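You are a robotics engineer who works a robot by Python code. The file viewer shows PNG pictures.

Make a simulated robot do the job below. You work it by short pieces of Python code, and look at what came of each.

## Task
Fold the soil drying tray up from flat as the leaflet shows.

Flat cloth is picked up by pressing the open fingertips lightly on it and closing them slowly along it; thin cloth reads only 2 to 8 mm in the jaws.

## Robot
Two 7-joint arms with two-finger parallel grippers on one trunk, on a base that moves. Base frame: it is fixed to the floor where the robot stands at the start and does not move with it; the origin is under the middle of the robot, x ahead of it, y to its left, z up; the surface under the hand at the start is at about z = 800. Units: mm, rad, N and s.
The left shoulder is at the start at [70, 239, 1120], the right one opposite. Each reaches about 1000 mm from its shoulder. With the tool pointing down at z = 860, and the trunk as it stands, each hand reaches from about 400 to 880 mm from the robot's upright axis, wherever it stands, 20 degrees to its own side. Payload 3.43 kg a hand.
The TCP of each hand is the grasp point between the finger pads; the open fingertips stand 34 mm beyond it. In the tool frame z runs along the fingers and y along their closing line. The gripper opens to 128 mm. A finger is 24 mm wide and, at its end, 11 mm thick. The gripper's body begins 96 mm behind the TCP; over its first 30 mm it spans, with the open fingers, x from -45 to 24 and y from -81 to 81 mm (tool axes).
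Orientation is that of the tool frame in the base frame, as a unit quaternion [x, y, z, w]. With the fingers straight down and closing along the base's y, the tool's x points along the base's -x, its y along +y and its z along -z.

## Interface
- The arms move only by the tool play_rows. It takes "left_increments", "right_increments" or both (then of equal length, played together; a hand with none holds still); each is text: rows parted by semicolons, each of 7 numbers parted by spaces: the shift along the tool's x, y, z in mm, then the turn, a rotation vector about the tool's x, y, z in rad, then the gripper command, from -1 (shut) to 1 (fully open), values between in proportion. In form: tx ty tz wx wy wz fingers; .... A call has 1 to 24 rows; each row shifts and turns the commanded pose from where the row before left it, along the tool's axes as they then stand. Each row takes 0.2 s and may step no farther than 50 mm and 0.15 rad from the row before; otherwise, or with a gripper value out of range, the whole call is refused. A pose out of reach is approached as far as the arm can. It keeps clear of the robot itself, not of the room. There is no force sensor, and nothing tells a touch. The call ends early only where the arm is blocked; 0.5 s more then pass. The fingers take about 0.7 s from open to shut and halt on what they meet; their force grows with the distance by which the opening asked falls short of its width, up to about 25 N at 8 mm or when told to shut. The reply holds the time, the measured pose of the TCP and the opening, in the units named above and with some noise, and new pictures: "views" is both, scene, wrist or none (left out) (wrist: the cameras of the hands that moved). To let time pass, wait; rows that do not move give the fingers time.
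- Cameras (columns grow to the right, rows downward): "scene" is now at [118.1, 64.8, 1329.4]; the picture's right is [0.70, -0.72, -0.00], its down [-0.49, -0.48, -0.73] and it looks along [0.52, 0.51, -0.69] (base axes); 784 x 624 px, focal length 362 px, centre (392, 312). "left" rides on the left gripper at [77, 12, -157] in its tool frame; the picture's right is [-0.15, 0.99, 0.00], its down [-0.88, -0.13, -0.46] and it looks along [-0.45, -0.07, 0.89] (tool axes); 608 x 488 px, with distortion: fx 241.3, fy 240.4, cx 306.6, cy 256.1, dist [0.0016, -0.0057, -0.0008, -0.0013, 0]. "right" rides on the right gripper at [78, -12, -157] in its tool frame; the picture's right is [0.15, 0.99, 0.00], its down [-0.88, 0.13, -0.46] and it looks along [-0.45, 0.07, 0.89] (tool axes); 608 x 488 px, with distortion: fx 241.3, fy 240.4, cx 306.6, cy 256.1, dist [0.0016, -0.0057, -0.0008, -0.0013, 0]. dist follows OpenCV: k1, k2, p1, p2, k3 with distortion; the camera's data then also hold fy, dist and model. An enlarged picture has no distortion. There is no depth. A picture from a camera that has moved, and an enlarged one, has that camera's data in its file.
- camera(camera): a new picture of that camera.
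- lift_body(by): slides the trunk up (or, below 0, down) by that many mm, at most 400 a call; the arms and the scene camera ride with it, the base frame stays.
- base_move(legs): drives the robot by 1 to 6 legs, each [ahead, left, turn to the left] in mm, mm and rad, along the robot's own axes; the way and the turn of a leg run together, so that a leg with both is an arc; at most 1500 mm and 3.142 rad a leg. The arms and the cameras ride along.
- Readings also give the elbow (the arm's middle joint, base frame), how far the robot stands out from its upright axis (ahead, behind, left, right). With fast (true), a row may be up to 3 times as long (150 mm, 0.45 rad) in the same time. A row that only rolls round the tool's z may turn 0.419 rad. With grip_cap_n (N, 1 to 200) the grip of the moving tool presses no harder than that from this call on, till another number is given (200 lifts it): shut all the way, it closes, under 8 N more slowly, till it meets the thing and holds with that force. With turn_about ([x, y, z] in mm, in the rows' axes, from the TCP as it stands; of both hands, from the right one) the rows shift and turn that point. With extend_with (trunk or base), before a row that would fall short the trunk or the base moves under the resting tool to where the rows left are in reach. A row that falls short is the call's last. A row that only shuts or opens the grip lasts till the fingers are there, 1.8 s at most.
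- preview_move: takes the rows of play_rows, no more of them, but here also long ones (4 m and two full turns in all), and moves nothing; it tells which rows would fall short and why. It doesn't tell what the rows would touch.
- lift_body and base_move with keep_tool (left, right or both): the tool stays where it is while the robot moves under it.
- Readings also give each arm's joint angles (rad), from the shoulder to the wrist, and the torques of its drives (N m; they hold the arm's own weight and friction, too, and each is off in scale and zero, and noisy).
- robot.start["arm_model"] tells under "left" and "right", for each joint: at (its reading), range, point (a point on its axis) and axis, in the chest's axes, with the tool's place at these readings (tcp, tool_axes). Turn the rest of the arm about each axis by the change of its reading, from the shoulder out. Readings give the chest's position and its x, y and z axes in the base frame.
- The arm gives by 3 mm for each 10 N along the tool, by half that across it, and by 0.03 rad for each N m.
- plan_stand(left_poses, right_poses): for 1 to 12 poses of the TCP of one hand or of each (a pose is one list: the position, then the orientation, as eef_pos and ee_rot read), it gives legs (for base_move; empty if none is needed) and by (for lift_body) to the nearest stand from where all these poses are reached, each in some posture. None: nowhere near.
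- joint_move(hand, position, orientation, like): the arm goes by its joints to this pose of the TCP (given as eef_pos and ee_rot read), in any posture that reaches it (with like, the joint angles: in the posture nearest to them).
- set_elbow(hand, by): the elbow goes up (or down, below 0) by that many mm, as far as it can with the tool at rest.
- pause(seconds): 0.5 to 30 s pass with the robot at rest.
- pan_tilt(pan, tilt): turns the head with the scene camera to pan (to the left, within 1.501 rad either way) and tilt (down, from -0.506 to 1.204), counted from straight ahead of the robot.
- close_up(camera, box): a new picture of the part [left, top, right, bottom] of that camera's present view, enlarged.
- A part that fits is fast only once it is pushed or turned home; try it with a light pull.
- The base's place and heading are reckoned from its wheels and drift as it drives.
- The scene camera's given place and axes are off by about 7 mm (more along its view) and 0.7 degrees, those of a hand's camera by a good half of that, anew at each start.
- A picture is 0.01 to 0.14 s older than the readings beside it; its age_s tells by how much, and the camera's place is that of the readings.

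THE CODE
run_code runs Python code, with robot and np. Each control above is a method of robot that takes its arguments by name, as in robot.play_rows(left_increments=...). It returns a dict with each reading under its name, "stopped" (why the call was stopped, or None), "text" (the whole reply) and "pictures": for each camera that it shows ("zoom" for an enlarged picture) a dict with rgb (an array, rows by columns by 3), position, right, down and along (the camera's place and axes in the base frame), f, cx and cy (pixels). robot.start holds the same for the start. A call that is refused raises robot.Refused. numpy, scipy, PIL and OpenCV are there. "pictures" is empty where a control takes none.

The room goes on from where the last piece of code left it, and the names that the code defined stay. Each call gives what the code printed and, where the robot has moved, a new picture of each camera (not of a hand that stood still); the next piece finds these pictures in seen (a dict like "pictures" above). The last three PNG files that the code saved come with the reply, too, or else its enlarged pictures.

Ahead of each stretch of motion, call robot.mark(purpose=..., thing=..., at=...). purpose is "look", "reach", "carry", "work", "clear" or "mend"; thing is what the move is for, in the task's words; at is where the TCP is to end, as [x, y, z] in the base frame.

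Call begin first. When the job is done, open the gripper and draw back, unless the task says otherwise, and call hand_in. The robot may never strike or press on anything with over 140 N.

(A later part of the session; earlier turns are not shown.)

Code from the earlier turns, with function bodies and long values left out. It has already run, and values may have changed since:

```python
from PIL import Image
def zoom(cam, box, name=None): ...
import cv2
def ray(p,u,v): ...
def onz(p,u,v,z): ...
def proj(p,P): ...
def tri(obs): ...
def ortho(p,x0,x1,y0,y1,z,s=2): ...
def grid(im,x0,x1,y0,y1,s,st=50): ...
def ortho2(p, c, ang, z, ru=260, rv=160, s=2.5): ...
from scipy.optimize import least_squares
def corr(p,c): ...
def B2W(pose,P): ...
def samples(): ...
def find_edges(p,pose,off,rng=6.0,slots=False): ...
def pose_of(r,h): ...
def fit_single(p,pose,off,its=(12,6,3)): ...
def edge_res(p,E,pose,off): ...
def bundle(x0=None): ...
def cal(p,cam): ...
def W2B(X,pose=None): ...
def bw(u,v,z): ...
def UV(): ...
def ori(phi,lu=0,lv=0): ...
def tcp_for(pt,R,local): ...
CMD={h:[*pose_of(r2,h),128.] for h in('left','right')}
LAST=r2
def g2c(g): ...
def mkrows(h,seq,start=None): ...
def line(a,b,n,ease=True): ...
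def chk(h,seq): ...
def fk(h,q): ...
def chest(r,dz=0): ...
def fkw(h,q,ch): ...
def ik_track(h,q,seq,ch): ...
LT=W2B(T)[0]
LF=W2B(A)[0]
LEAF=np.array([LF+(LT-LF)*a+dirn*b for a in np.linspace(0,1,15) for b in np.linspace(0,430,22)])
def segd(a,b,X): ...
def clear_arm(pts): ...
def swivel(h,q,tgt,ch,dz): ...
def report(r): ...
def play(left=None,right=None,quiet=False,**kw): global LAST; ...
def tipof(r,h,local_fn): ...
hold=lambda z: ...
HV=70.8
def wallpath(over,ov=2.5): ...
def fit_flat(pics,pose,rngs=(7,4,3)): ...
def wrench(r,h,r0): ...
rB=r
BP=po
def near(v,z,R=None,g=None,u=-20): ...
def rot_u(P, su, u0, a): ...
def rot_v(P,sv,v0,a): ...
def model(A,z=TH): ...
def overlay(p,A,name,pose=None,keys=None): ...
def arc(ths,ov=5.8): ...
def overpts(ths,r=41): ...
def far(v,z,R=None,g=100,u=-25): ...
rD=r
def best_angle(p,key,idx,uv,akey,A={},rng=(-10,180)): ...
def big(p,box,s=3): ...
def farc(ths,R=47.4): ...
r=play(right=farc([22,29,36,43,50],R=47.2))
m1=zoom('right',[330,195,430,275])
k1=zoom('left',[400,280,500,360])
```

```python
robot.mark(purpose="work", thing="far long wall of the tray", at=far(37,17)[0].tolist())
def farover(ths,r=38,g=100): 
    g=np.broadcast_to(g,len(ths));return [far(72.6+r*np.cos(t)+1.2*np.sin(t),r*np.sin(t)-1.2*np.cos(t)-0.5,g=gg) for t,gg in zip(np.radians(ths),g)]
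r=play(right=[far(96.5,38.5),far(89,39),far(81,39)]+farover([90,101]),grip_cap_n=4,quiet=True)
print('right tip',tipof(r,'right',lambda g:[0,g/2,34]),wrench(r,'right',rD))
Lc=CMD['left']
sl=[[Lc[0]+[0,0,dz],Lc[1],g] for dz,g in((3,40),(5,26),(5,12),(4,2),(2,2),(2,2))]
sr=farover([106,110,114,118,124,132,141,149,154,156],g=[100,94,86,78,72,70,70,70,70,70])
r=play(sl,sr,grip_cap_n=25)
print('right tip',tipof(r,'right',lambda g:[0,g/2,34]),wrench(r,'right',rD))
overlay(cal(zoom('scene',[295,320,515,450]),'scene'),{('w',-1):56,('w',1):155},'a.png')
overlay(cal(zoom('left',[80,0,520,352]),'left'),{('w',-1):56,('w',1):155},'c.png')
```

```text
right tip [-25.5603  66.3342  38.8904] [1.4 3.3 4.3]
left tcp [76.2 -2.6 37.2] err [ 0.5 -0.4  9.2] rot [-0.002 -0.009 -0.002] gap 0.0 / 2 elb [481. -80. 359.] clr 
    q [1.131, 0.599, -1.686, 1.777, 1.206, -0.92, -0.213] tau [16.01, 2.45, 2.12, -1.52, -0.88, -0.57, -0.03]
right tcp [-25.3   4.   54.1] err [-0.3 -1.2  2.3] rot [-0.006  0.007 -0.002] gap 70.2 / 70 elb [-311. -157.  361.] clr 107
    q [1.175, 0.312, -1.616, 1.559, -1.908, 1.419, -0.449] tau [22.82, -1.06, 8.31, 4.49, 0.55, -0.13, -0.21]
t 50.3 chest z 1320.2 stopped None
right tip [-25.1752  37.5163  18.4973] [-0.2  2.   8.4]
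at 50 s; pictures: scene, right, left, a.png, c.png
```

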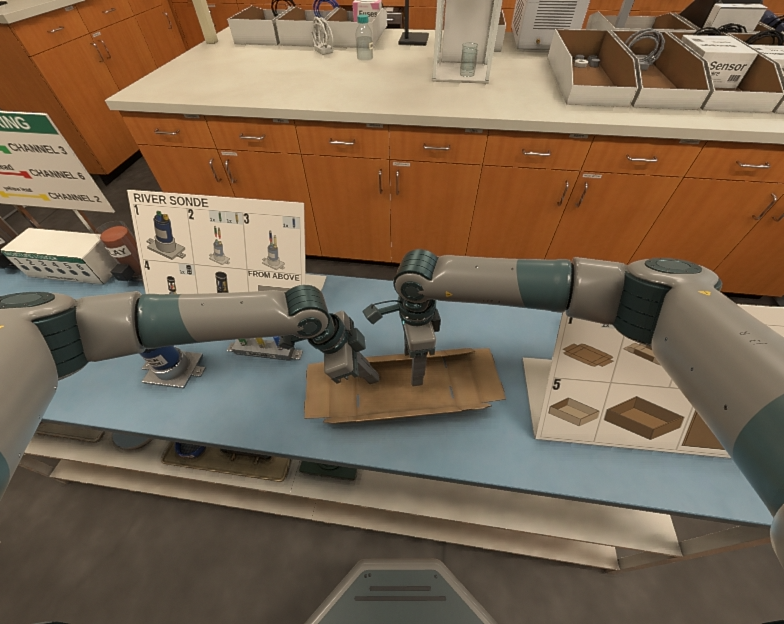

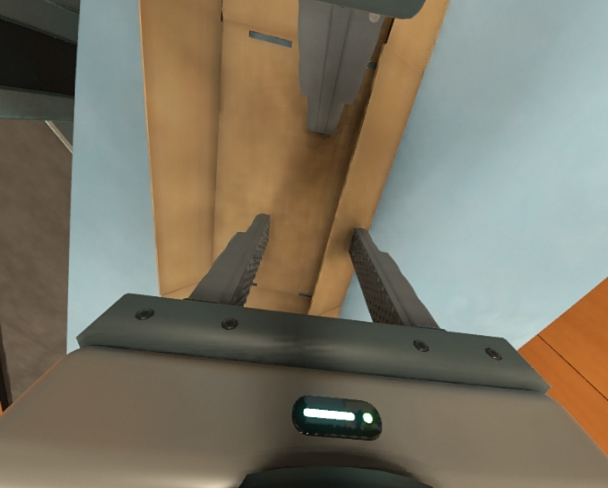

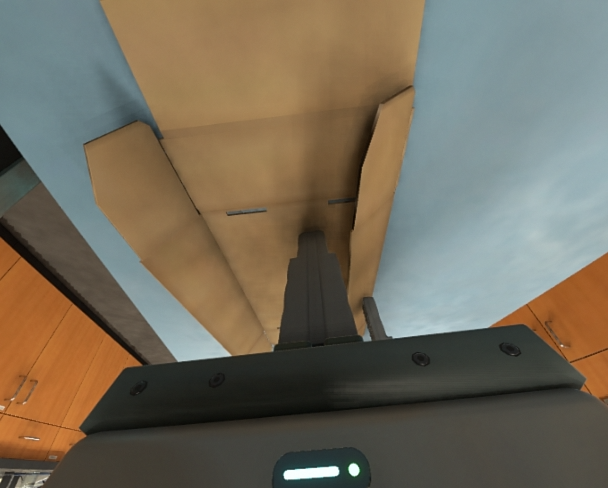

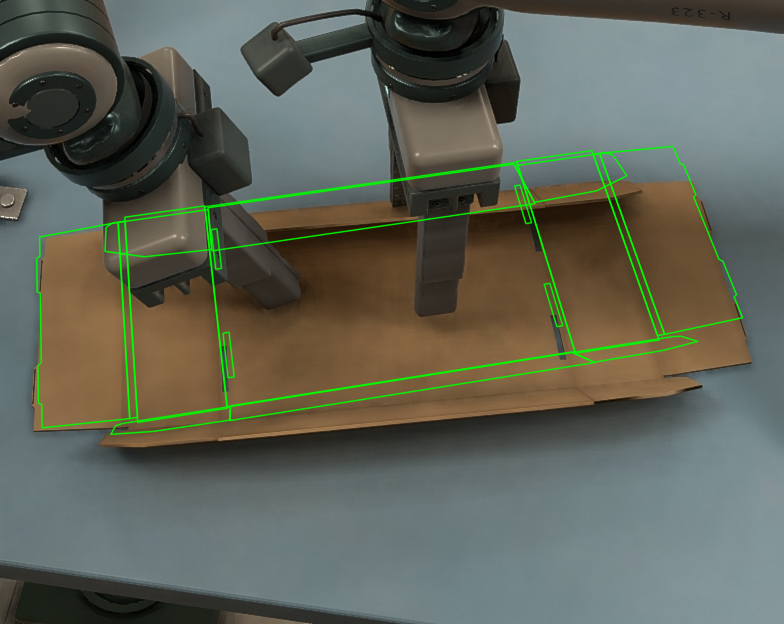

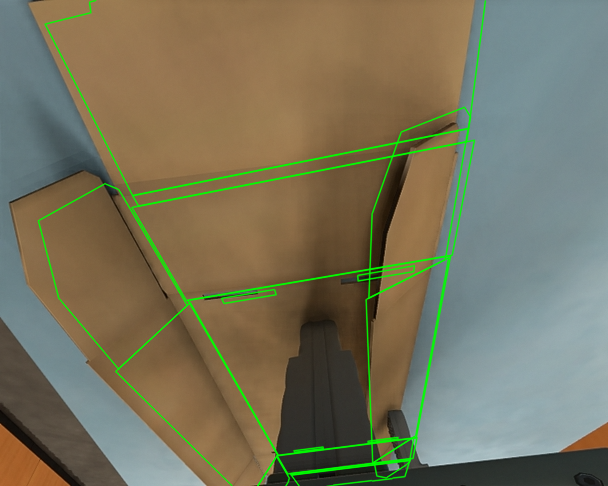

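```python
def fit_pts(obs,A,free,pose=None,fitpose=True):
    pose=np.array(BP if pose is None else pose,float)
    def un(x): return (np.r_[x[:3],pose[3]] if fitpose else pose),{**A,**dict(zip(free,x[3:]))}
    def f(x):
        po,AA=un(x);M=model(AA);R=[]
        for p,key,idx,uv in obs:
            P=M[key].mean(0) if idx is None else M[key][idx];X=B2W(po,P)
            R.append((proj(p,X)[0]-uv)*np.linalg.norm(X[0]-p['position'])/p['f'])
        return np.concatenate(R+[(x[:3]-pose[:3])*1e-3])
    s=least_squares(f,np.r_[pose[:3],[A.get(k,0) for k in free]],x_scale=[1,1,.01]+[1]*len(free),loss='soft_l1')
    po,AA=un(s.x);print('pose',po,{k:round(float(v),1) for k,v in AA.items()},'res',np.linalg.norm(f(s.x)[:-3].reshape(-1,2),axis=1).round(1));return po,AA
SBOX=[295,320,515,450];LBOX=[80,0,520,352]
pS=cal(zoom('scene',SBOX),'scene');pL=cal(zoom('left',LBOX),'left');pR=cal(seen['right'],'right')
po,A=fit_pts([(pS,('in',1),10,(35,430)),(pS,('in',-1),10,(751,362)),(pS,('in',-1),1,(692,181)),(pS,('slot',-1,-1),None,(559,337)),
 (pS,('w',-1),1,(219,439)),(pS,('w',-1),2,(594,403)),(pL,('w',1),1,(375,320)),(pL,('e',1,1),4,(387,233)),(pL,('e',1,1),3,(411,149)),(pR,('slot',1,-1),None,(271,39))],{('w',-1):56,('w',1):130},[('w',-1),('w',1)])
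overlay(pS,A,'a.png',po);overlay(pL,A,'b.png',po)
BP=po;print('left tip',tipof(LAST,'left',lambda g:[12,0,34]),'right',tipof(LAST,'right',lambda g:[0,g/2,34]))
```

```text
pose [556.0317 451.7867   0.5134 800.    ] {('w', -1): 54.0, ('w', 1): 137.3} res [0.3 0.5 0.4 0.9 0.1 0.2 1.1 0.7 1.4 0.7]
left tip [74.5961  7.2202  1.1958] right [-21.9731  53.8233  18.4973]
at 50 s; pictures: a.png, b.png
```

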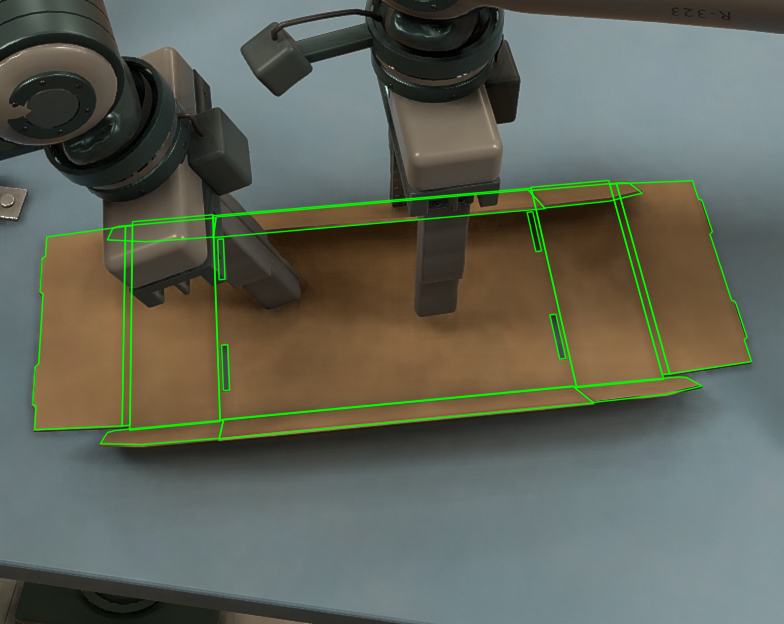

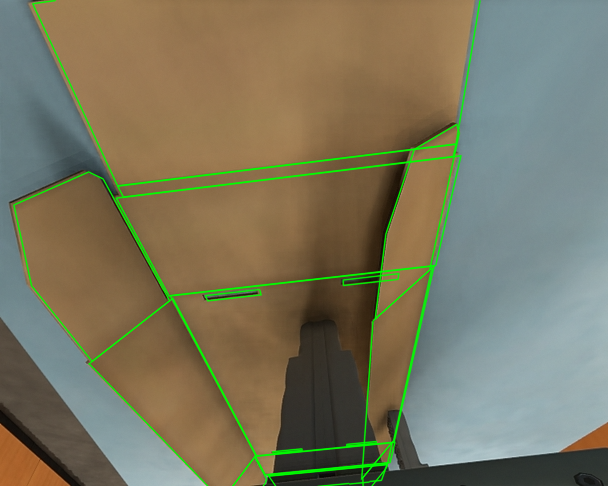

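```python
Rf0=CMD['right'][1]
robot.mark(purpose="work", thing="far long wall of the tray", at=far(47,7)[0].tolist())
print(W2B(CMD['right'][0]+Rf0.apply([0,35,34])))
r=play(right=[far(v,z,R=Rf0,g=70,u=-21.8) for v,z in((52.5,12),(50,7.5),(48.6,4.2),(48.4,3.2))])
print('right tip',tipof(r,'right',lambda g:[0,g/2,34]),wrench(r,'right',rD))
A['w',1]=166
overlay(cal(zoom('scene',SBOX),'scene'),A,'a.png');overlay(cal(zoom('left',LBOX),'left'),A,'b.png')
```

```text
[[-21.741   54.6667  16.0522]]
left tcp [76.6  7.  37.2] err [ 0.5 -0.6  9.2] rot [-0.004 -0.007 -0.001] gap 0.0 / 2 elb [475. -97. 359.] clr 
    q [1.129, 0.597, -1.686, 1.775, 1.206, -0.92, -0.215] tau [16.42, 1.92, 1.67, -1.08, -0.72, -0.68, 0.03]
right tcp [-25.5  15.3  49.3] err [-1.5  0.  10.3] rot [-0.029  0.01  -0.007] gap 70.0 / 70 elb [-328. -127.  352.] clr 87
    q [1.164, 0.321, -1.621, 1.58, -1.939, 1.403, -0.426] tau [13.59, -1.7, 3.88, 3.71, 1.52, -0.26, -0.13]
t 51.4 chest z 1320.1 stopped None
right tip [-23.1572  49.4609  14.5167] [-2.2  5.6 22.6]
at 53 s; pictures: scene, right, a.png, b.png
```

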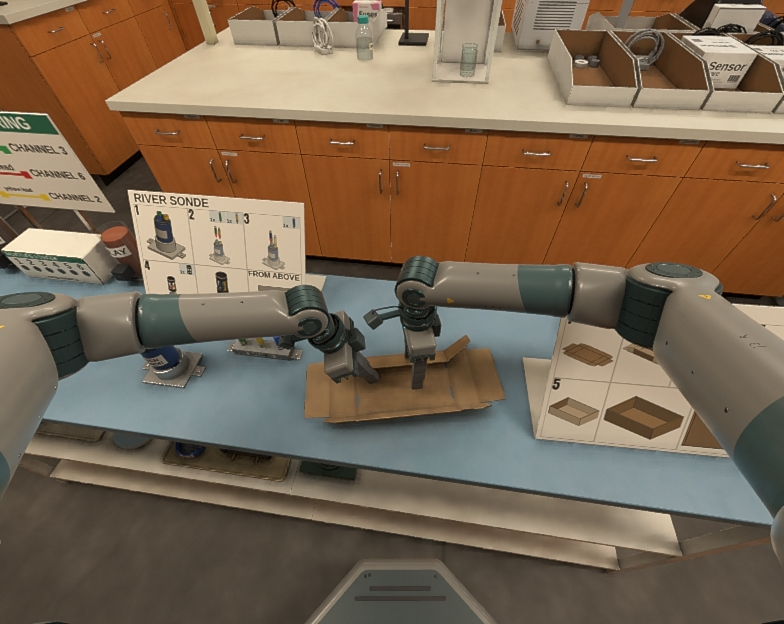

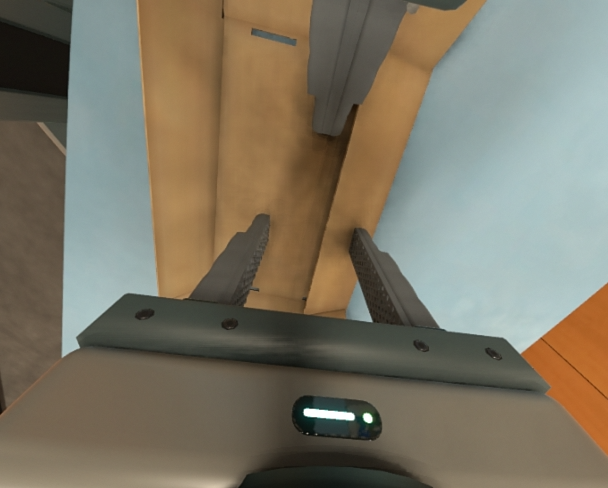

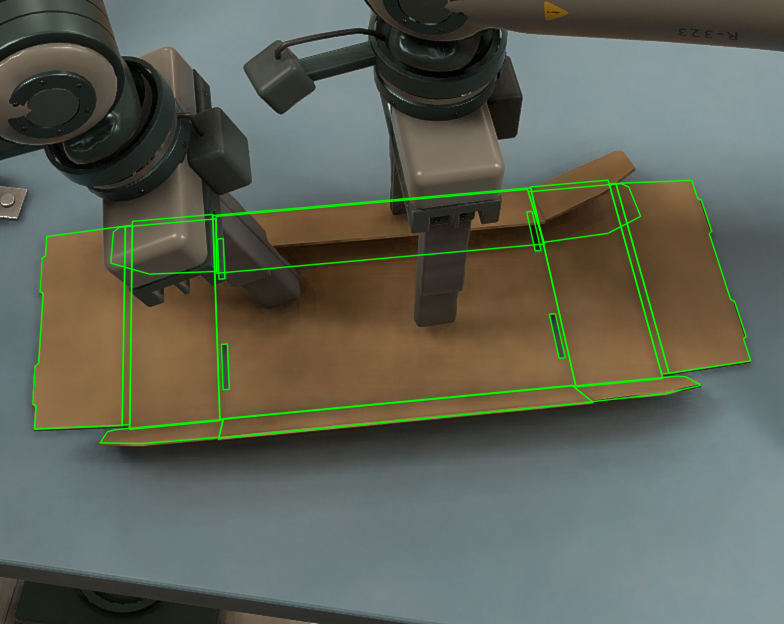

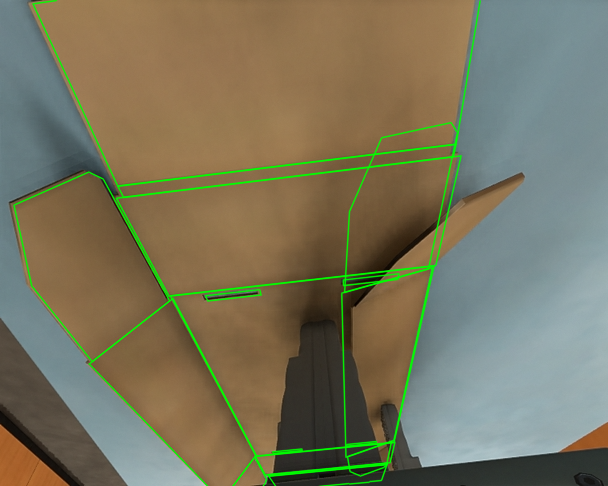

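```python
robot.mark(purpose="clear", thing="far long wall of the tray", at=far(85,65)[0].tolist())
r=play(right=[far(v,z,R=Rf0,g=70,u=-21.8) for v,z in((50,12),(56,21),(66,32),(78,44),(86,56),(84,68))])
print('right tip',tipof(r,'right',lambda g:[0,g/2,34]),wrench(r,'right',rD))
A['w',1]=75
pS=cal(zoom('scene',SBOX),'scene');pL=cal(zoom('left',LBOX),'left')
overlay(pS,A,'a.png');overlay(pL,A,'b.png')
```

```text
left tcp [76.5  7.2 37.2] err [ 0.5 -0.3  9.2] rot [-0.001 -0.01  -0.002] gap 0.0 / 2 elb [475. -97. 359.] clr 
    q [1.131, 0.599, -1.686, 1.778, 1.206, -0.92, -0.211] tau [16.39, 2.34, 2.19, -1.36, -0.9, -0.59, 0.03]
right tcp [-27.2  49.3 105.5] err [-3.2 -1.6  1.7] rot [-0.003  0.003 -0.002] gap 69.8 / 70 elb [-319. -106.  388.] clr 121
    q [1.251, 0.298, -1.573, 1.518, -1.827, 1.48, -0.496] tau [27.55, -1.65, 10.77, 4.19, 0.24, -0.23, -0.22]
t 55.4 chest z 1321.8 stopped None
right tip [-24.9435  82.3709  69.8208] [0.1 0.1 1.2]
at 55 s; pictures: scene, right, a.png, b.png
```

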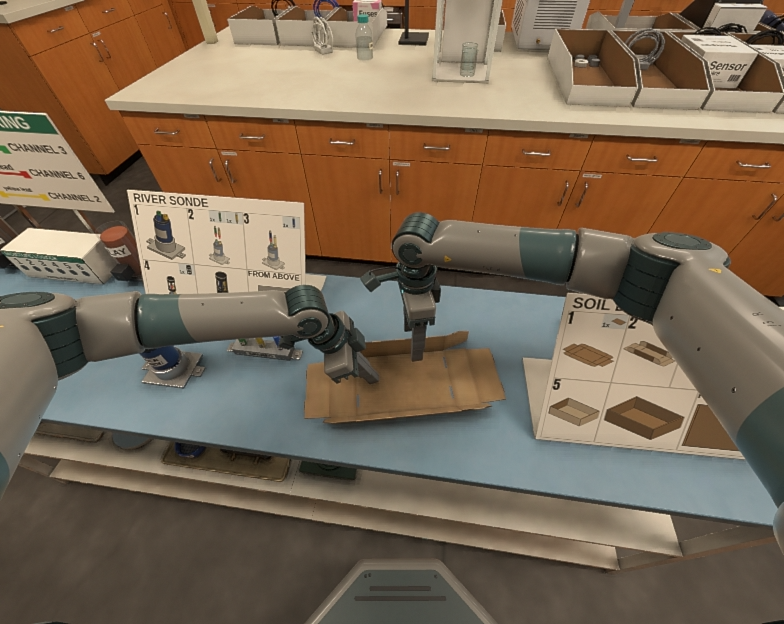

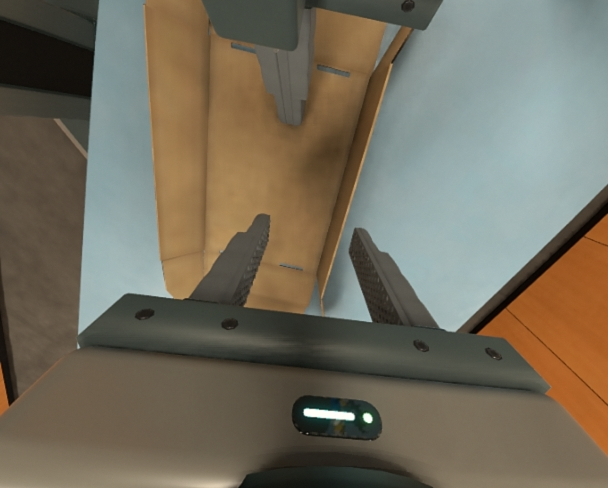

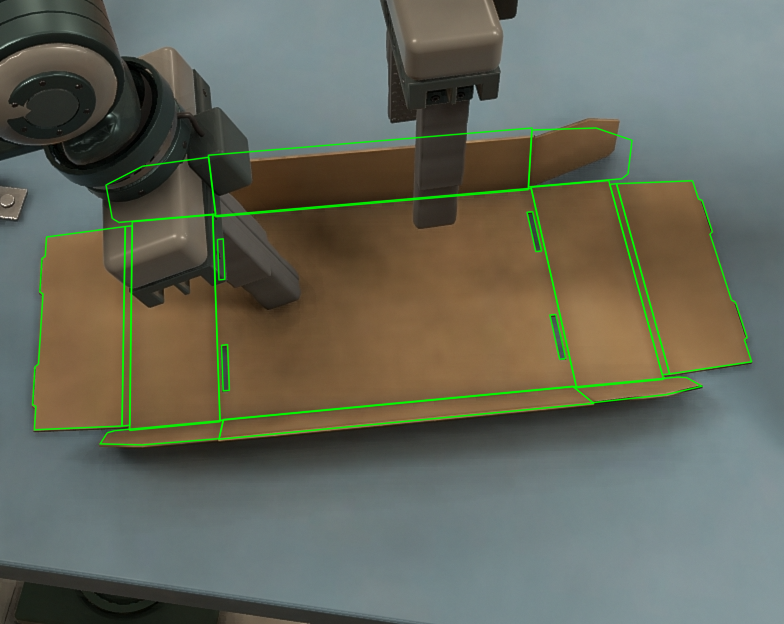

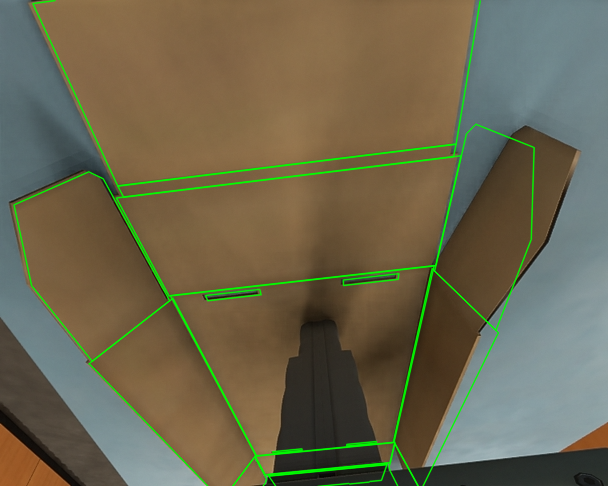

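```python
pR=cal(seen['right'],'right')
po,A=fit_pts([(pS,('in',1),10,(35,430)),(pS,('in',-1),10,(751,362)),(pS,('in',-1),1,(692,181)),(pS,('slot',-1,-1),None,(559,337)),
 (pS,('w',-1),1,(219,439)),(pS,('w',-1),2,(594,403)),(pL,('w',1),1,(477,335)),(pL,('e',1,1),4,(544,241)),(pL,('e',1,1),3,(575,151)),(pS,('w',1),2,(532,138)),(pS,('e',-1,1),3,(619,121)),(pR,('w',1),1,(390,64))],
 {('w',-1):54,('w',1):86,('e',1,1):-15,('e',-1,1):-15},[('w',-1),('w',1),('e',1,1),('e',-1,1)])
overlay(pS,A,'a.png',po);overlay(pL,A,'b.png',po);BP=po
```

```text
pose [555.7382 451.6882   0.514  800.    ] {('w', -1): 54.5, ('w', 1): 83.9, ('e', 1, 1): -18.0, ('e', -1, 1): -20.3} res [0.5 0.4 0.3 0.8 0.1 0.2 1.9 0.5 0.1 1.7 0.2 1.8]
at 55 s; pictures: a.png, b.png
```

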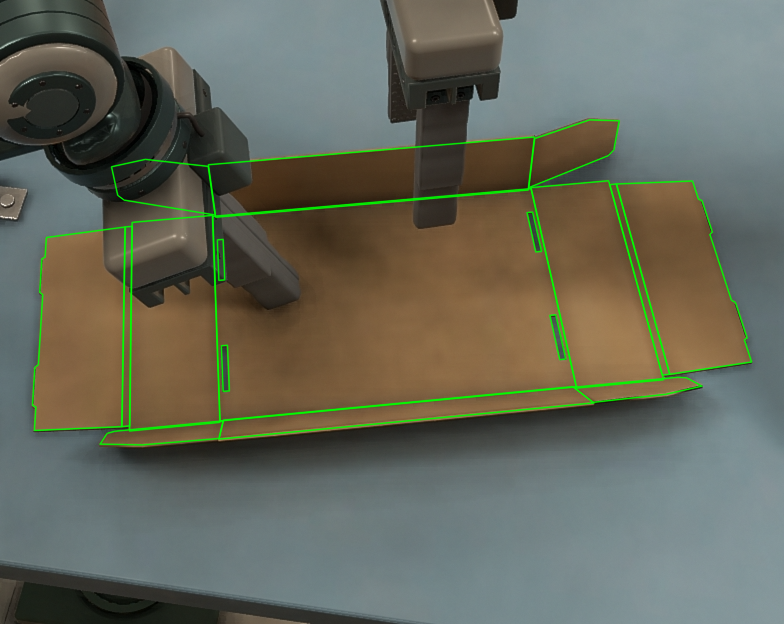

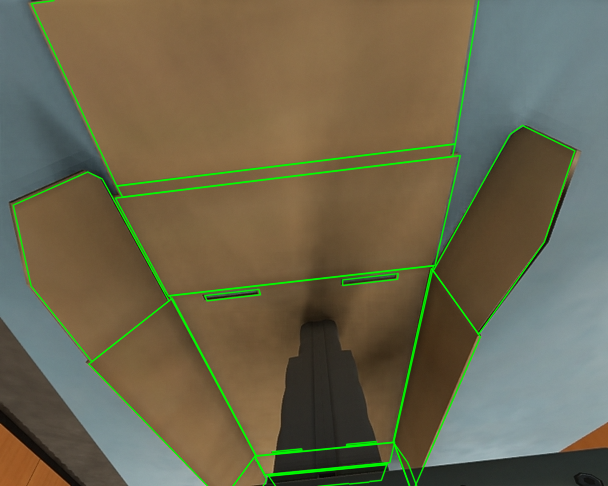

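```python
Rw=ori(-90,lv=-1);GW=70
def nearover(ths,r=40): return [near(-HV-(r*np.cos(t)+1.2*np.sin(t))+2.2,0.9+r*np.sin(t)-1.2*np.cos(t)-2.6) for t in np.radians(ths)]
robot.mark(purpose="work", thing="near long wall of the tray", at=near(-41,27)[0].tolist())
a=near(-100,62)
sr=line(CMD['right'],a,5)+[near(-109,50),near(-109,36),near(-102,29),near(-91,30),near(-80,34)]+nearover([90,103,116,127,135,139])
Lc=CMD['left'];sl=[[Lc[0]+[0,0,dz],Lc[1],g] for dz,g in((2,2),(3,14),(3,26),(2,36),(0,36),(-2,36))]
r=play(sl,sr,grip_cap_n=25)
print('right tip',tipof(r,'right',lambda g:[0,-g/2,34]),wrench(r,'right',rB))
A['w',-1]=138
pS=cal(zoom('scene',SBOX),'scene');pL=cal(zoom('left',LBOX),'left')
overlay(pS,A,'a.png');overlay(pL,A,'b.png')
```

```text
left tcp [75.6  9.2 37.2] err [-0.5  1.3 11.2] rot [-0.003 -0.006  0.   ] gap 35.9 / 36 elb [475. -96. 359.] clr 
    q [1.129, 0.597, -1.682, 1.772, 1.208, -0.92, -0.216] tau [13.87, 1.22, 0.63, -0.69, -0.37, -0.86, -0.06]
right tcp [-22.6  -8.3  63.1] err [-2.6 -3.5  3. ] rot [ 0.008  0.003 -0.002] gap 70.9 / 70 elb [-333. -128.  356.] clr 96
    q [1.166, 0.346, -1.625, 1.709, -1.99, 1.435, -0.262] tau [25.51, -1.13, 11.05, 3.1, -0.98, -0.93, -0.07]
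t 58.8 chest z 1321.0 stopped None
right tip [-22.4256 -43.4536  28.76  ] [-0.4 -5.3 -5.2]
at 60 s; pictures: scene, right, left, a.png, b.png
```

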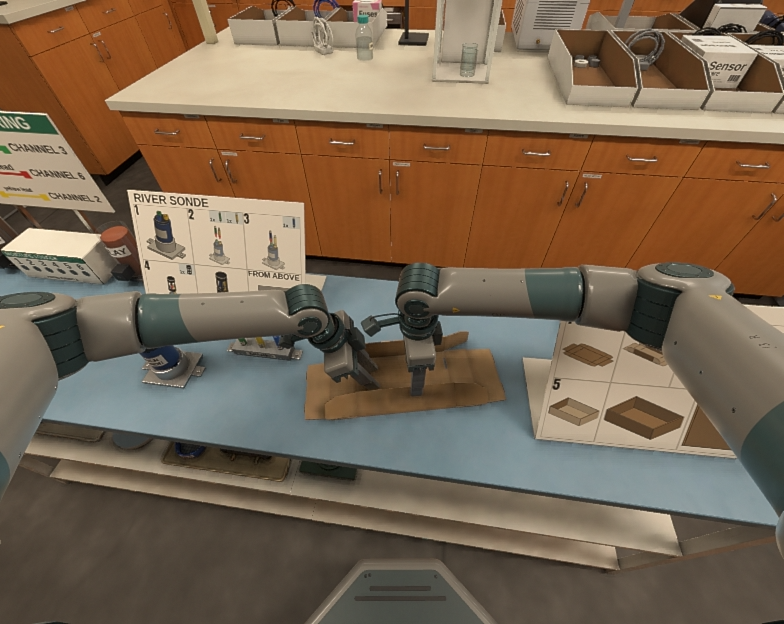

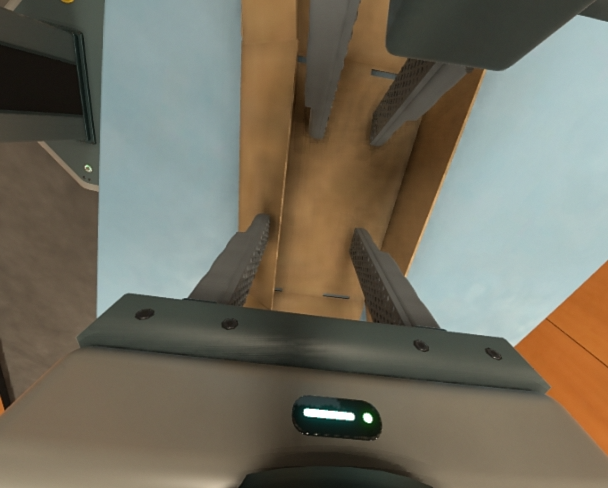

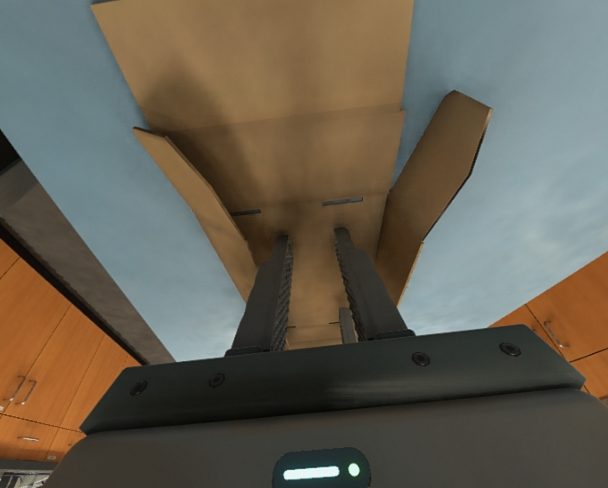

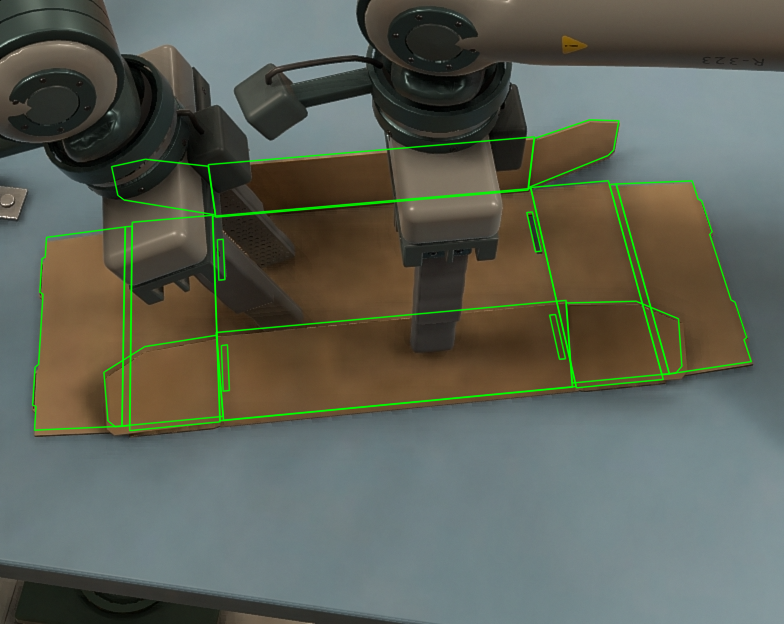

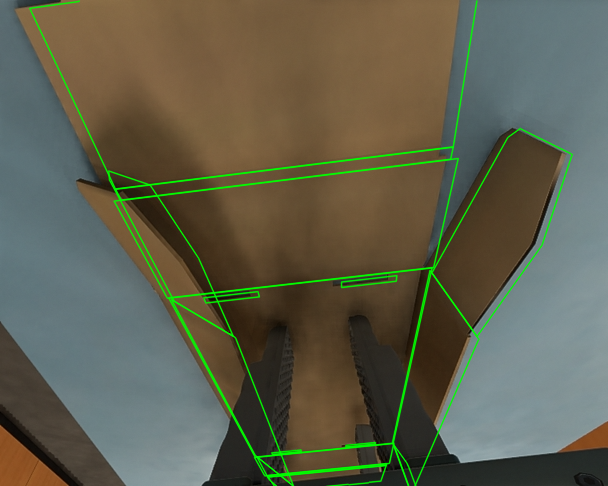

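```python
r=robot.pause(seconds=4)
pS=cal(zoom('scene',SBOX),'scene');pL=cal(zoom('left',LBOX),'left');Image.fromarray(pL['rgb']).save('c.png')
Re=ori(-90)
robot.mark(purpose="clear", thing="near long wall of the tray", at=near(-90,66,u=-40)[0].tolist())
r=play(right=[near(-48,31),near(-60,39),near(-74,47),near(-86,57,u=-24),near(-92,68,u=-40)])
pS=cal(zoom('scene',SBOX),'scene');pL=cal(zoom('left',LBOX),'left')
A['w',-1]=80
overlay(pS,A,'a.png');overlay(pL,A,'b.png')
```

```text
left tcp [75.5  9.4 37.2] err [-0.6  1.5 11.2] rot [-0.001 -0.007 -0.   ] gap 35.9 / 36 elb [475. -96. 359.] clr 
    q [1.131, 0.597, -1.682, 1.773, 1.208, -0.922, -0.215] tau [14.1, 1.69, 0.72, -0.71, -0.71, -0.88, 0.02]
right tcp [-41.1 -57.7 102.8] err [-1.1 -0.1  0.2] rot [-0.003  0.    -0.   ] gap 69.9 / 70 elb [-372. -137.  372.] clr 121
    q [1.194, 0.435, -1.611, 1.955, -1.984, 1.513, -0.122] tau [23.89, -1.44, 10.69, 5.02, 0.23, -0.09, -0.21]
t 65.1 chest z 1320.8 stopped None
at 65 s; pictures: scene, right, c.png, a.png, b.png
```

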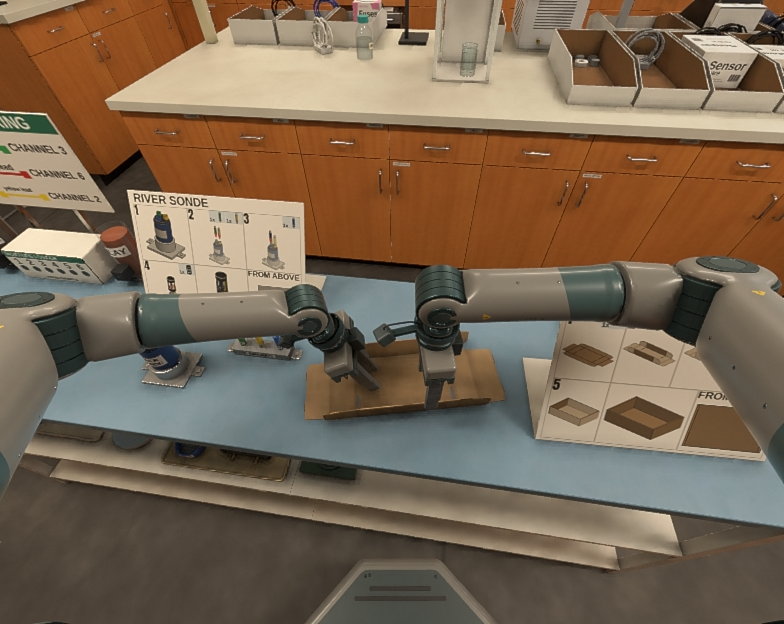

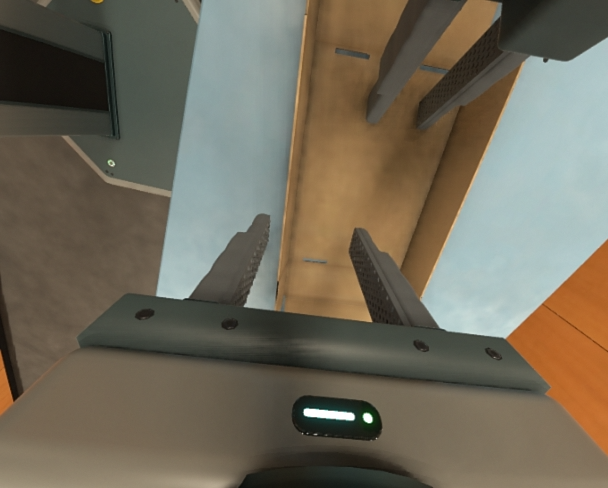

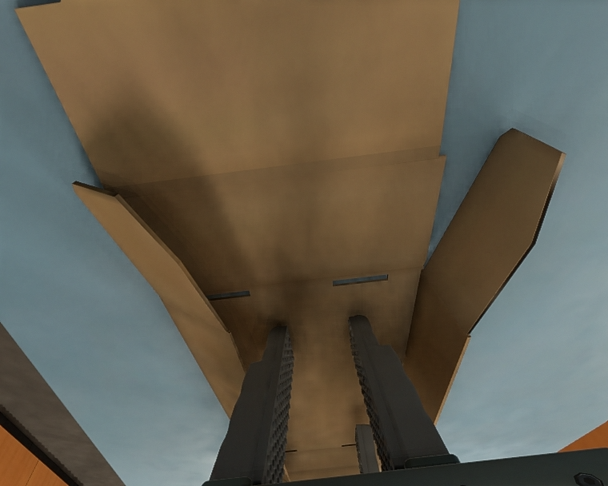

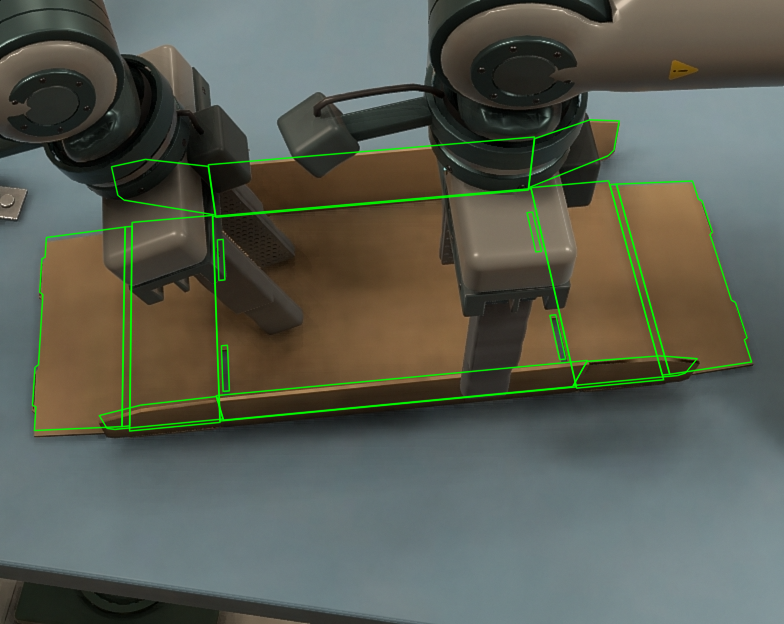

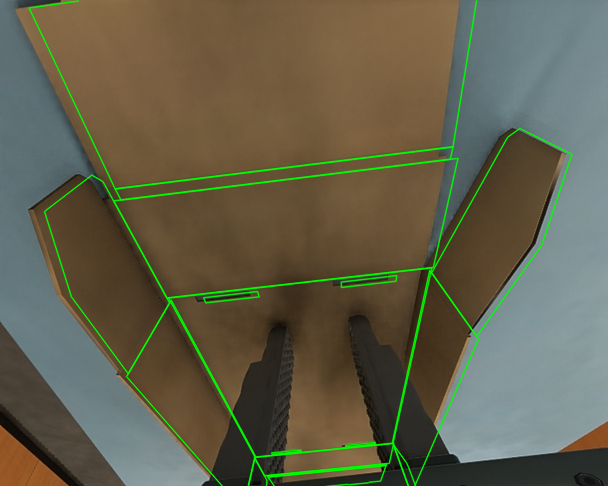

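```python
_=fit_pts([(pL,('w',1),1,(352,308)),(pL,('e',1,1),4,(403,252)),(pL,('e',1,1),3,(463,202)),(pL,('e',1,1),2,(522,174)),(pS,('w',1),2,(541,224)),(pS,('e',-1,1),3,(634,170)),(pS,('e',-1,1),2,(622,152))],
 {('w',1):146,('e',1,1):-40,('e',-1,1):-40},[('w',1),('e',1,1),('e',-1,1)],fitpose=False)
pR=cal(seen['right'],'right')
po,A=fit_pts([(pS,('in',1),10,(34,435)),(pS,('in',-1),10,(751,365)),(pS,('in',-1),1,(693,183)),(pL,('in',1),10,(16,9)),(pL,('slot',1,1),None,(360,280)),(pL,('end',1),1,(446,155)),
 (pL,('w',-1),1,(119,374)),(pL,('e',1,-1),3,(31,209)),(pL,('e',1,-1),4,(58,296)),(pS,('e',-1,-1),3,(697,362)),(pL,('w',1),1,(467,337)),(pL,('e',1,1),3,(561,152)),(pS,('e',-1,1),3,(619,122)),(pR,('slot',1,-1),None,(352,53)),(pR,('slot',-1,-1),None,(315,261))],
 {**A,('e',1,-1):0,('e',-1,-1):0},[('w',-1),('w',1),('e',1,1),('e',-1,1),('e',1,-1),('e',-1,-1)])
BP=po;overlay(pS,A,'a.png');overlay(pL,A,'b.png');print(tipof(LAST,'left',lambda g:[12,0,34]))
```

```text
pose [555.7382 451.6882   0.514  800.    ] {('w', 1): 149.9, ('e', 1, 1): -29.0, ('e', -1, 1): -22.1} res [2.  4.  0.4 0.2 3.2 1.2 0.9]
pose [553.2931 451.1359   0.5191 800.    ] {('w', -1): 79.2, ('w', 1): 86.2, ('e', 1, 1): -18.0, ('e', -1, 1): -20.9, ('e', 1, -1): -0.8, ('e', -1, -1): -0.0} res [0.9 0.7 1.1 0.7 2.  2.5 1.5 1.3 0.7 0.3 1.  0.4 0.8 2.4 2.6]
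[72.8094 12.257   1.1928]
at 65 s; pictures: a.png, b.png
```

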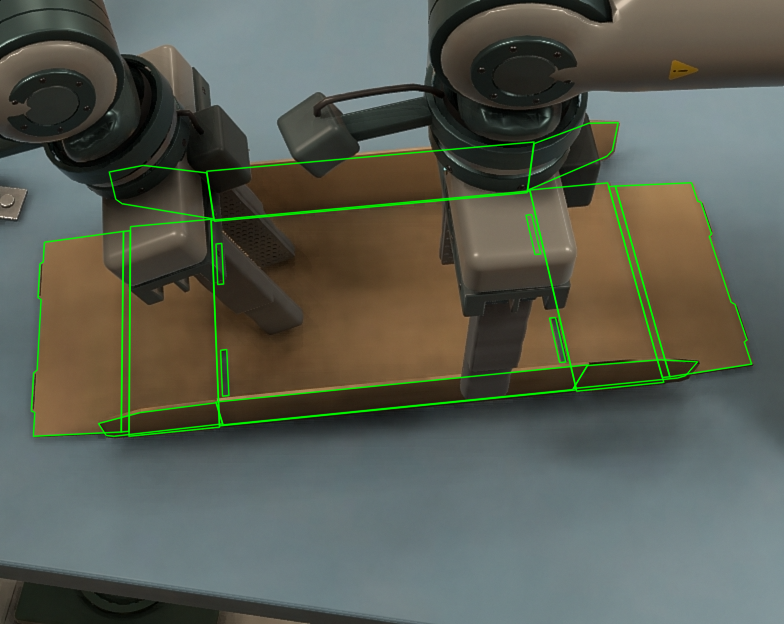

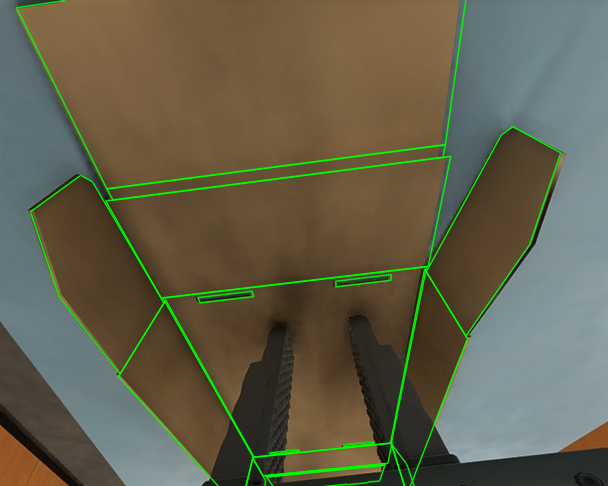

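```python
BP0=np.array([565.0291,457.2735,0.5555,800.97]);LEAFW=B2W(BP0,LEAF)
def clear_arm(pts): return round(min(segd(pts[1],pts[3],LEAFW)-20,segd(pts[3],pts[4],LEAFW)-5,segd(pts[4],pts[5],LEAFW)))
print('leaflet top',W2B(B2W(BP0,LT)),'foot',W2B(B2W(BP0,LF)))
BIAS={'right':np.array([-2,-1.8,1.5]),'left':np.array([0,0.4,1.0])}
def earpose(h,su,sv,e,hv,r=45,z=14,g=70,R=None):
    "finger on side sv, its pad's inner-end corner on the ear's outer face at ear angle e"
    R=R or ori(-90);t=np.radians(e);d=np.array([su*np.cos(t),-sv*np.sin(t)]);n=np.array([su*np.sin(t),sv*np.cos(t)])
    c=np.array([su*103.2,sv*hv])+r*d+0.9*n
    return [tcp_for(np.array([c[0],c[1],z])-BIAS[h],R,[-su*12,sv*g/2,34]),R,g]
Re=ori(-90)
e0=earpose('right',-1,-1,-16,77.5);top=[e0[0]+[0,0,42],Re,70]
s1=line(CMD['right'],top,4)+[[e0[0]+[0,0,18],Re,70],e0]+[earpose('right',-1,-1,e,77.5) for e in(0,20,42,64,84,97)]
f0=earpose('right',-1,1,-36,73.5)
s2=line(s1[-1],[f0[0]+[0,0,50],Re,70],5)+[f0]
o=ik_track('right',LAST['right_joint angles'],s1+s2,chest(LAST));print([clear_arm(x[1]) for x in o]);print(W2B(o[-1][1][[3,5]]).round(),o[-1][0].round(2))
for x in swivel('right',o[-1][0],f0,chest(LAST),0)[:4]:print(x)
```

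```text
leaflet top [[-281.8842    0.5695  257.837 ]] foot [[-247.8039 -155.3724    0.97  ]]
[129, 132, 128, 123, 111, 104, 97, 89, 83, 83, 85, 87, 86, 87, 90, 95, 100, 63]
[[-393. -149.  372.]
 [-149.   67.  283.]] [ 1.18  0.49 -1.6   1.48 -1.9   1.33 -0.63]
(array([ 1.31,  0.47, -1.81,  1.48, -1.79,  1.2 , -0.59]), array([-390., -132.,  411.]), 79)
(array([ 1.43,  0.44, -2.01,  1.48, -1.67,  1.06, -0.57]), array([-379., -117.,  449.]), 95)
(array([ 1.53,  0.38, -2.21,  1.48, -1.55,  0.92, -0.56]), array([-359., -102.,  486.]), 110)
(array([ 1.62,  0.3 , -2.4 ,  1.48, -1.41,  0.77, -0.58]), array([-332.,  -90.,  519.]), 124)
at 65 s; pictures: none, as the robot has not moved
```

```python
robot.mark(purpose="reach", thing="near right ear of the tray", at=e0[0].tolist())
r=robot.set_elbow(hand='right',by=110);LAST=r;report(r)
r=play(right=s1[:6],quiet=True)
robot.mark(purpose="work", thing="near right ear of the tray", at=s1[-1][0].tolist())
r=play(right=s1[6:])
A['e',-1,-1]=97
pS=cal(zoom('scene',[350,310,520,445]),'scene');overlay(pS,A,'a.png')
pL=cal(zoom('left',[220,240,420,400]),'left');overlay(pL,A,'b.png')
```

```text
left tcp [74.8 12.2 37.2] err [-0.5  1.5 11.2] rot [-0.001 -0.007 -0.   ] gap 35.9 / 36 elb [473. -88. 363.] clr 
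    q [1.143, 0.595, -1.703, 1.773, 1.211, -0.906, -0.209] tau [14.97, 2.07, 0.89, -0.57, -0.56, -0.92, 0.05]
right tcp [-41.6 -55.7 102.5] err [-1.2 -0.3 -0.1] rot [-0.001 -0.001 -0.   ] gap 69.9 / 70 elb [-348. -101.  478.] clr 181
    q [1.497, 0.365, -2.005, 1.953, -1.845, 1.175, 0.0] tau [25.34, -1.23, 10.38, 2.96, 0.12, -0.47, -0.27]
t 66.4 chest z 1321.2 stopped None
left tcp [74.6 12.2 37.2] err [-0.6  1.6 11.2] rot [-0.003 -0.006  0.001] gap 35.9 / 36 elb [470. -90. 361.] clr 
    q [1.148, 0.599, -1.702, 1.78, 1.213, -0.913, -0.204] tau [14.29, 1.59, 0.64, -0.39, -0.46, -0.79, -0.04]
right tcp [-111.2    3.5   48.4] err [-2.6 -0.6  1.9] rot [-0.002  0.001  0.002] gap 69.9 / 70 elb [-381. -118.  454.] clr 115
    q [1.443, 0.445, -2.044, 1.731, -1.796, 1.073, -0.302] tau [26.19, -1.78, 11.04, 3.95, 0.06, -0.6, -0.13]
t 70.5 chest z 1318.8 stopped None
at 70 s; pictures: scene, right, a.png, b.png
```

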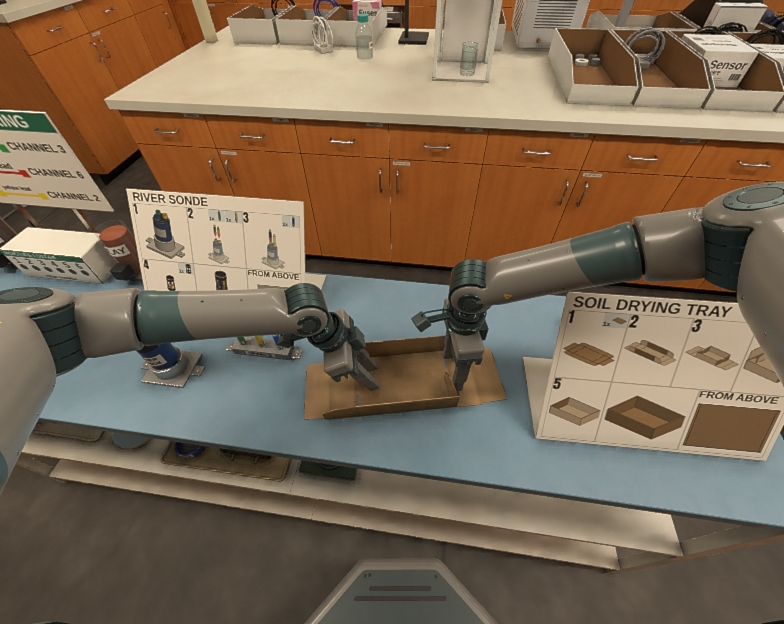

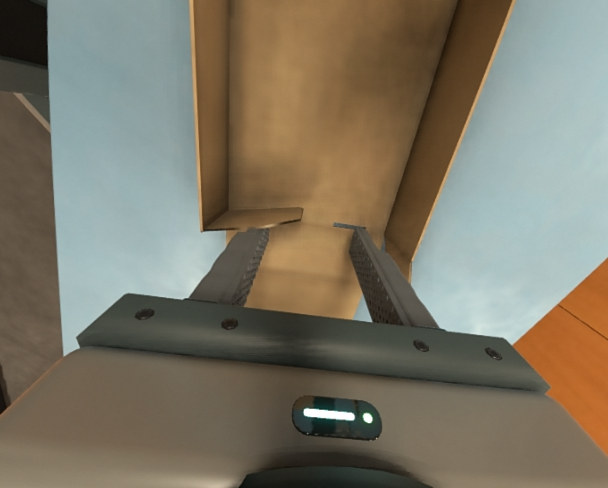

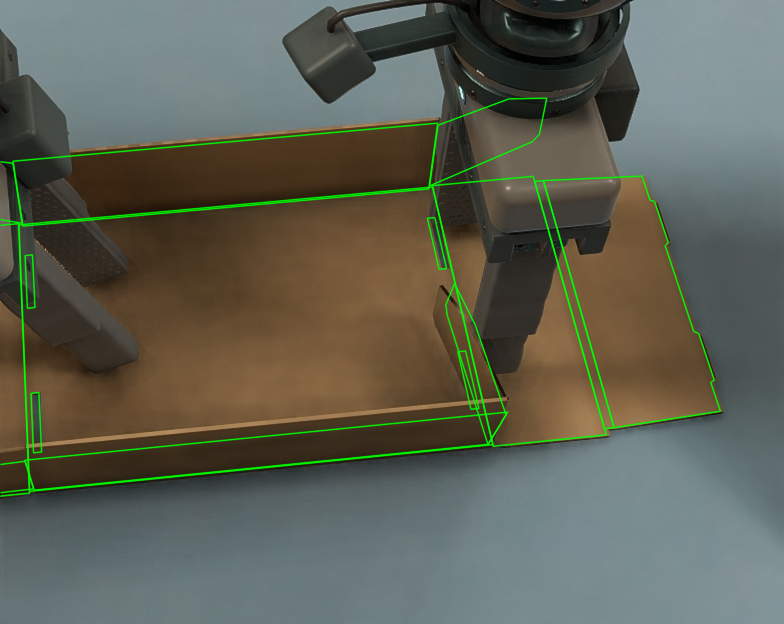

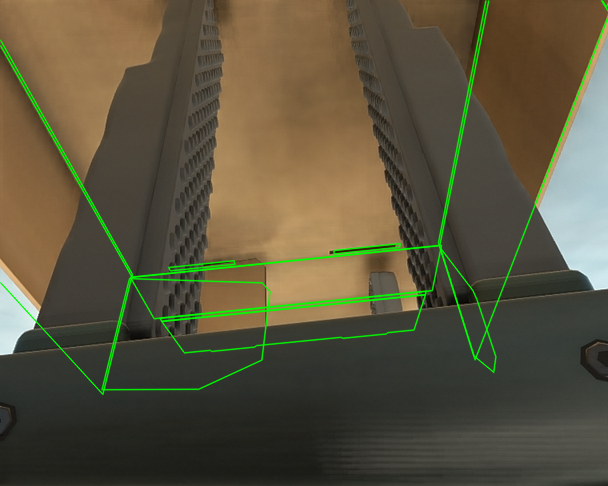

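```python
def dB(du=0,dv=0,dz=0):
    U,V=UV();return U*du+V*dv+np.array([0,0,dz])
def sh(p,du=0,dv=0,dz=0,g=None): return [p[0]+dB(du,dv,dz),p[1],p[2] if g is None else g]
robot.mark(purpose="reach", thing="far right ear of the tray", at=f0[0].tolist())
c=CMD['right']
seq=[sh(c,-8,2,12),sh(c,-18,10,34),sh(c,-28,28,48),sh(f0,2,-12,48),sh(f0,0,0,40),sh(f0,0,0,16),f0]
r=play(right=seq)
A['e',-1,-1]=70
pS=cal(zoom('scene',[350,310,520,445]),'scene');overlay(pS,A,'a.png')
pR=cal(zoom('right',[120,90,400,314]),'right');overlay(pR,A,'b.png')
```

```text
left tcp [74.6 12.2 37.2] err [-0.6  1.6 11.2] rot [-0.003 -0.006  0.001] gap 35.9 / 36 elb [473. -91. 359.] clr 
    q [1.148, 0.599, -1.702, 1.782, 1.213, -0.913, -0.204] tau [13.95, 1.22, 0.89, -0.82, -0.51, -0.7, -0.05]
right tcp [-150.8   65.2   46.8] err [-1.8 -2.3  0.3] rot [-0.001  0.003  0.003] gap 69.9 / 70 elb [-381. -120.  451.] clr 94
    q [1.438, 0.456, -2.016, 1.517, -1.681, 1.059, -0.553] tau [28.4, 0.35, 10.47, 2.5, 0.2, -0.45, -0.14]
t 72.3 chest z 1318.8 stopped None
at 72 s; pictures: scene, right, a.png, b.png
```

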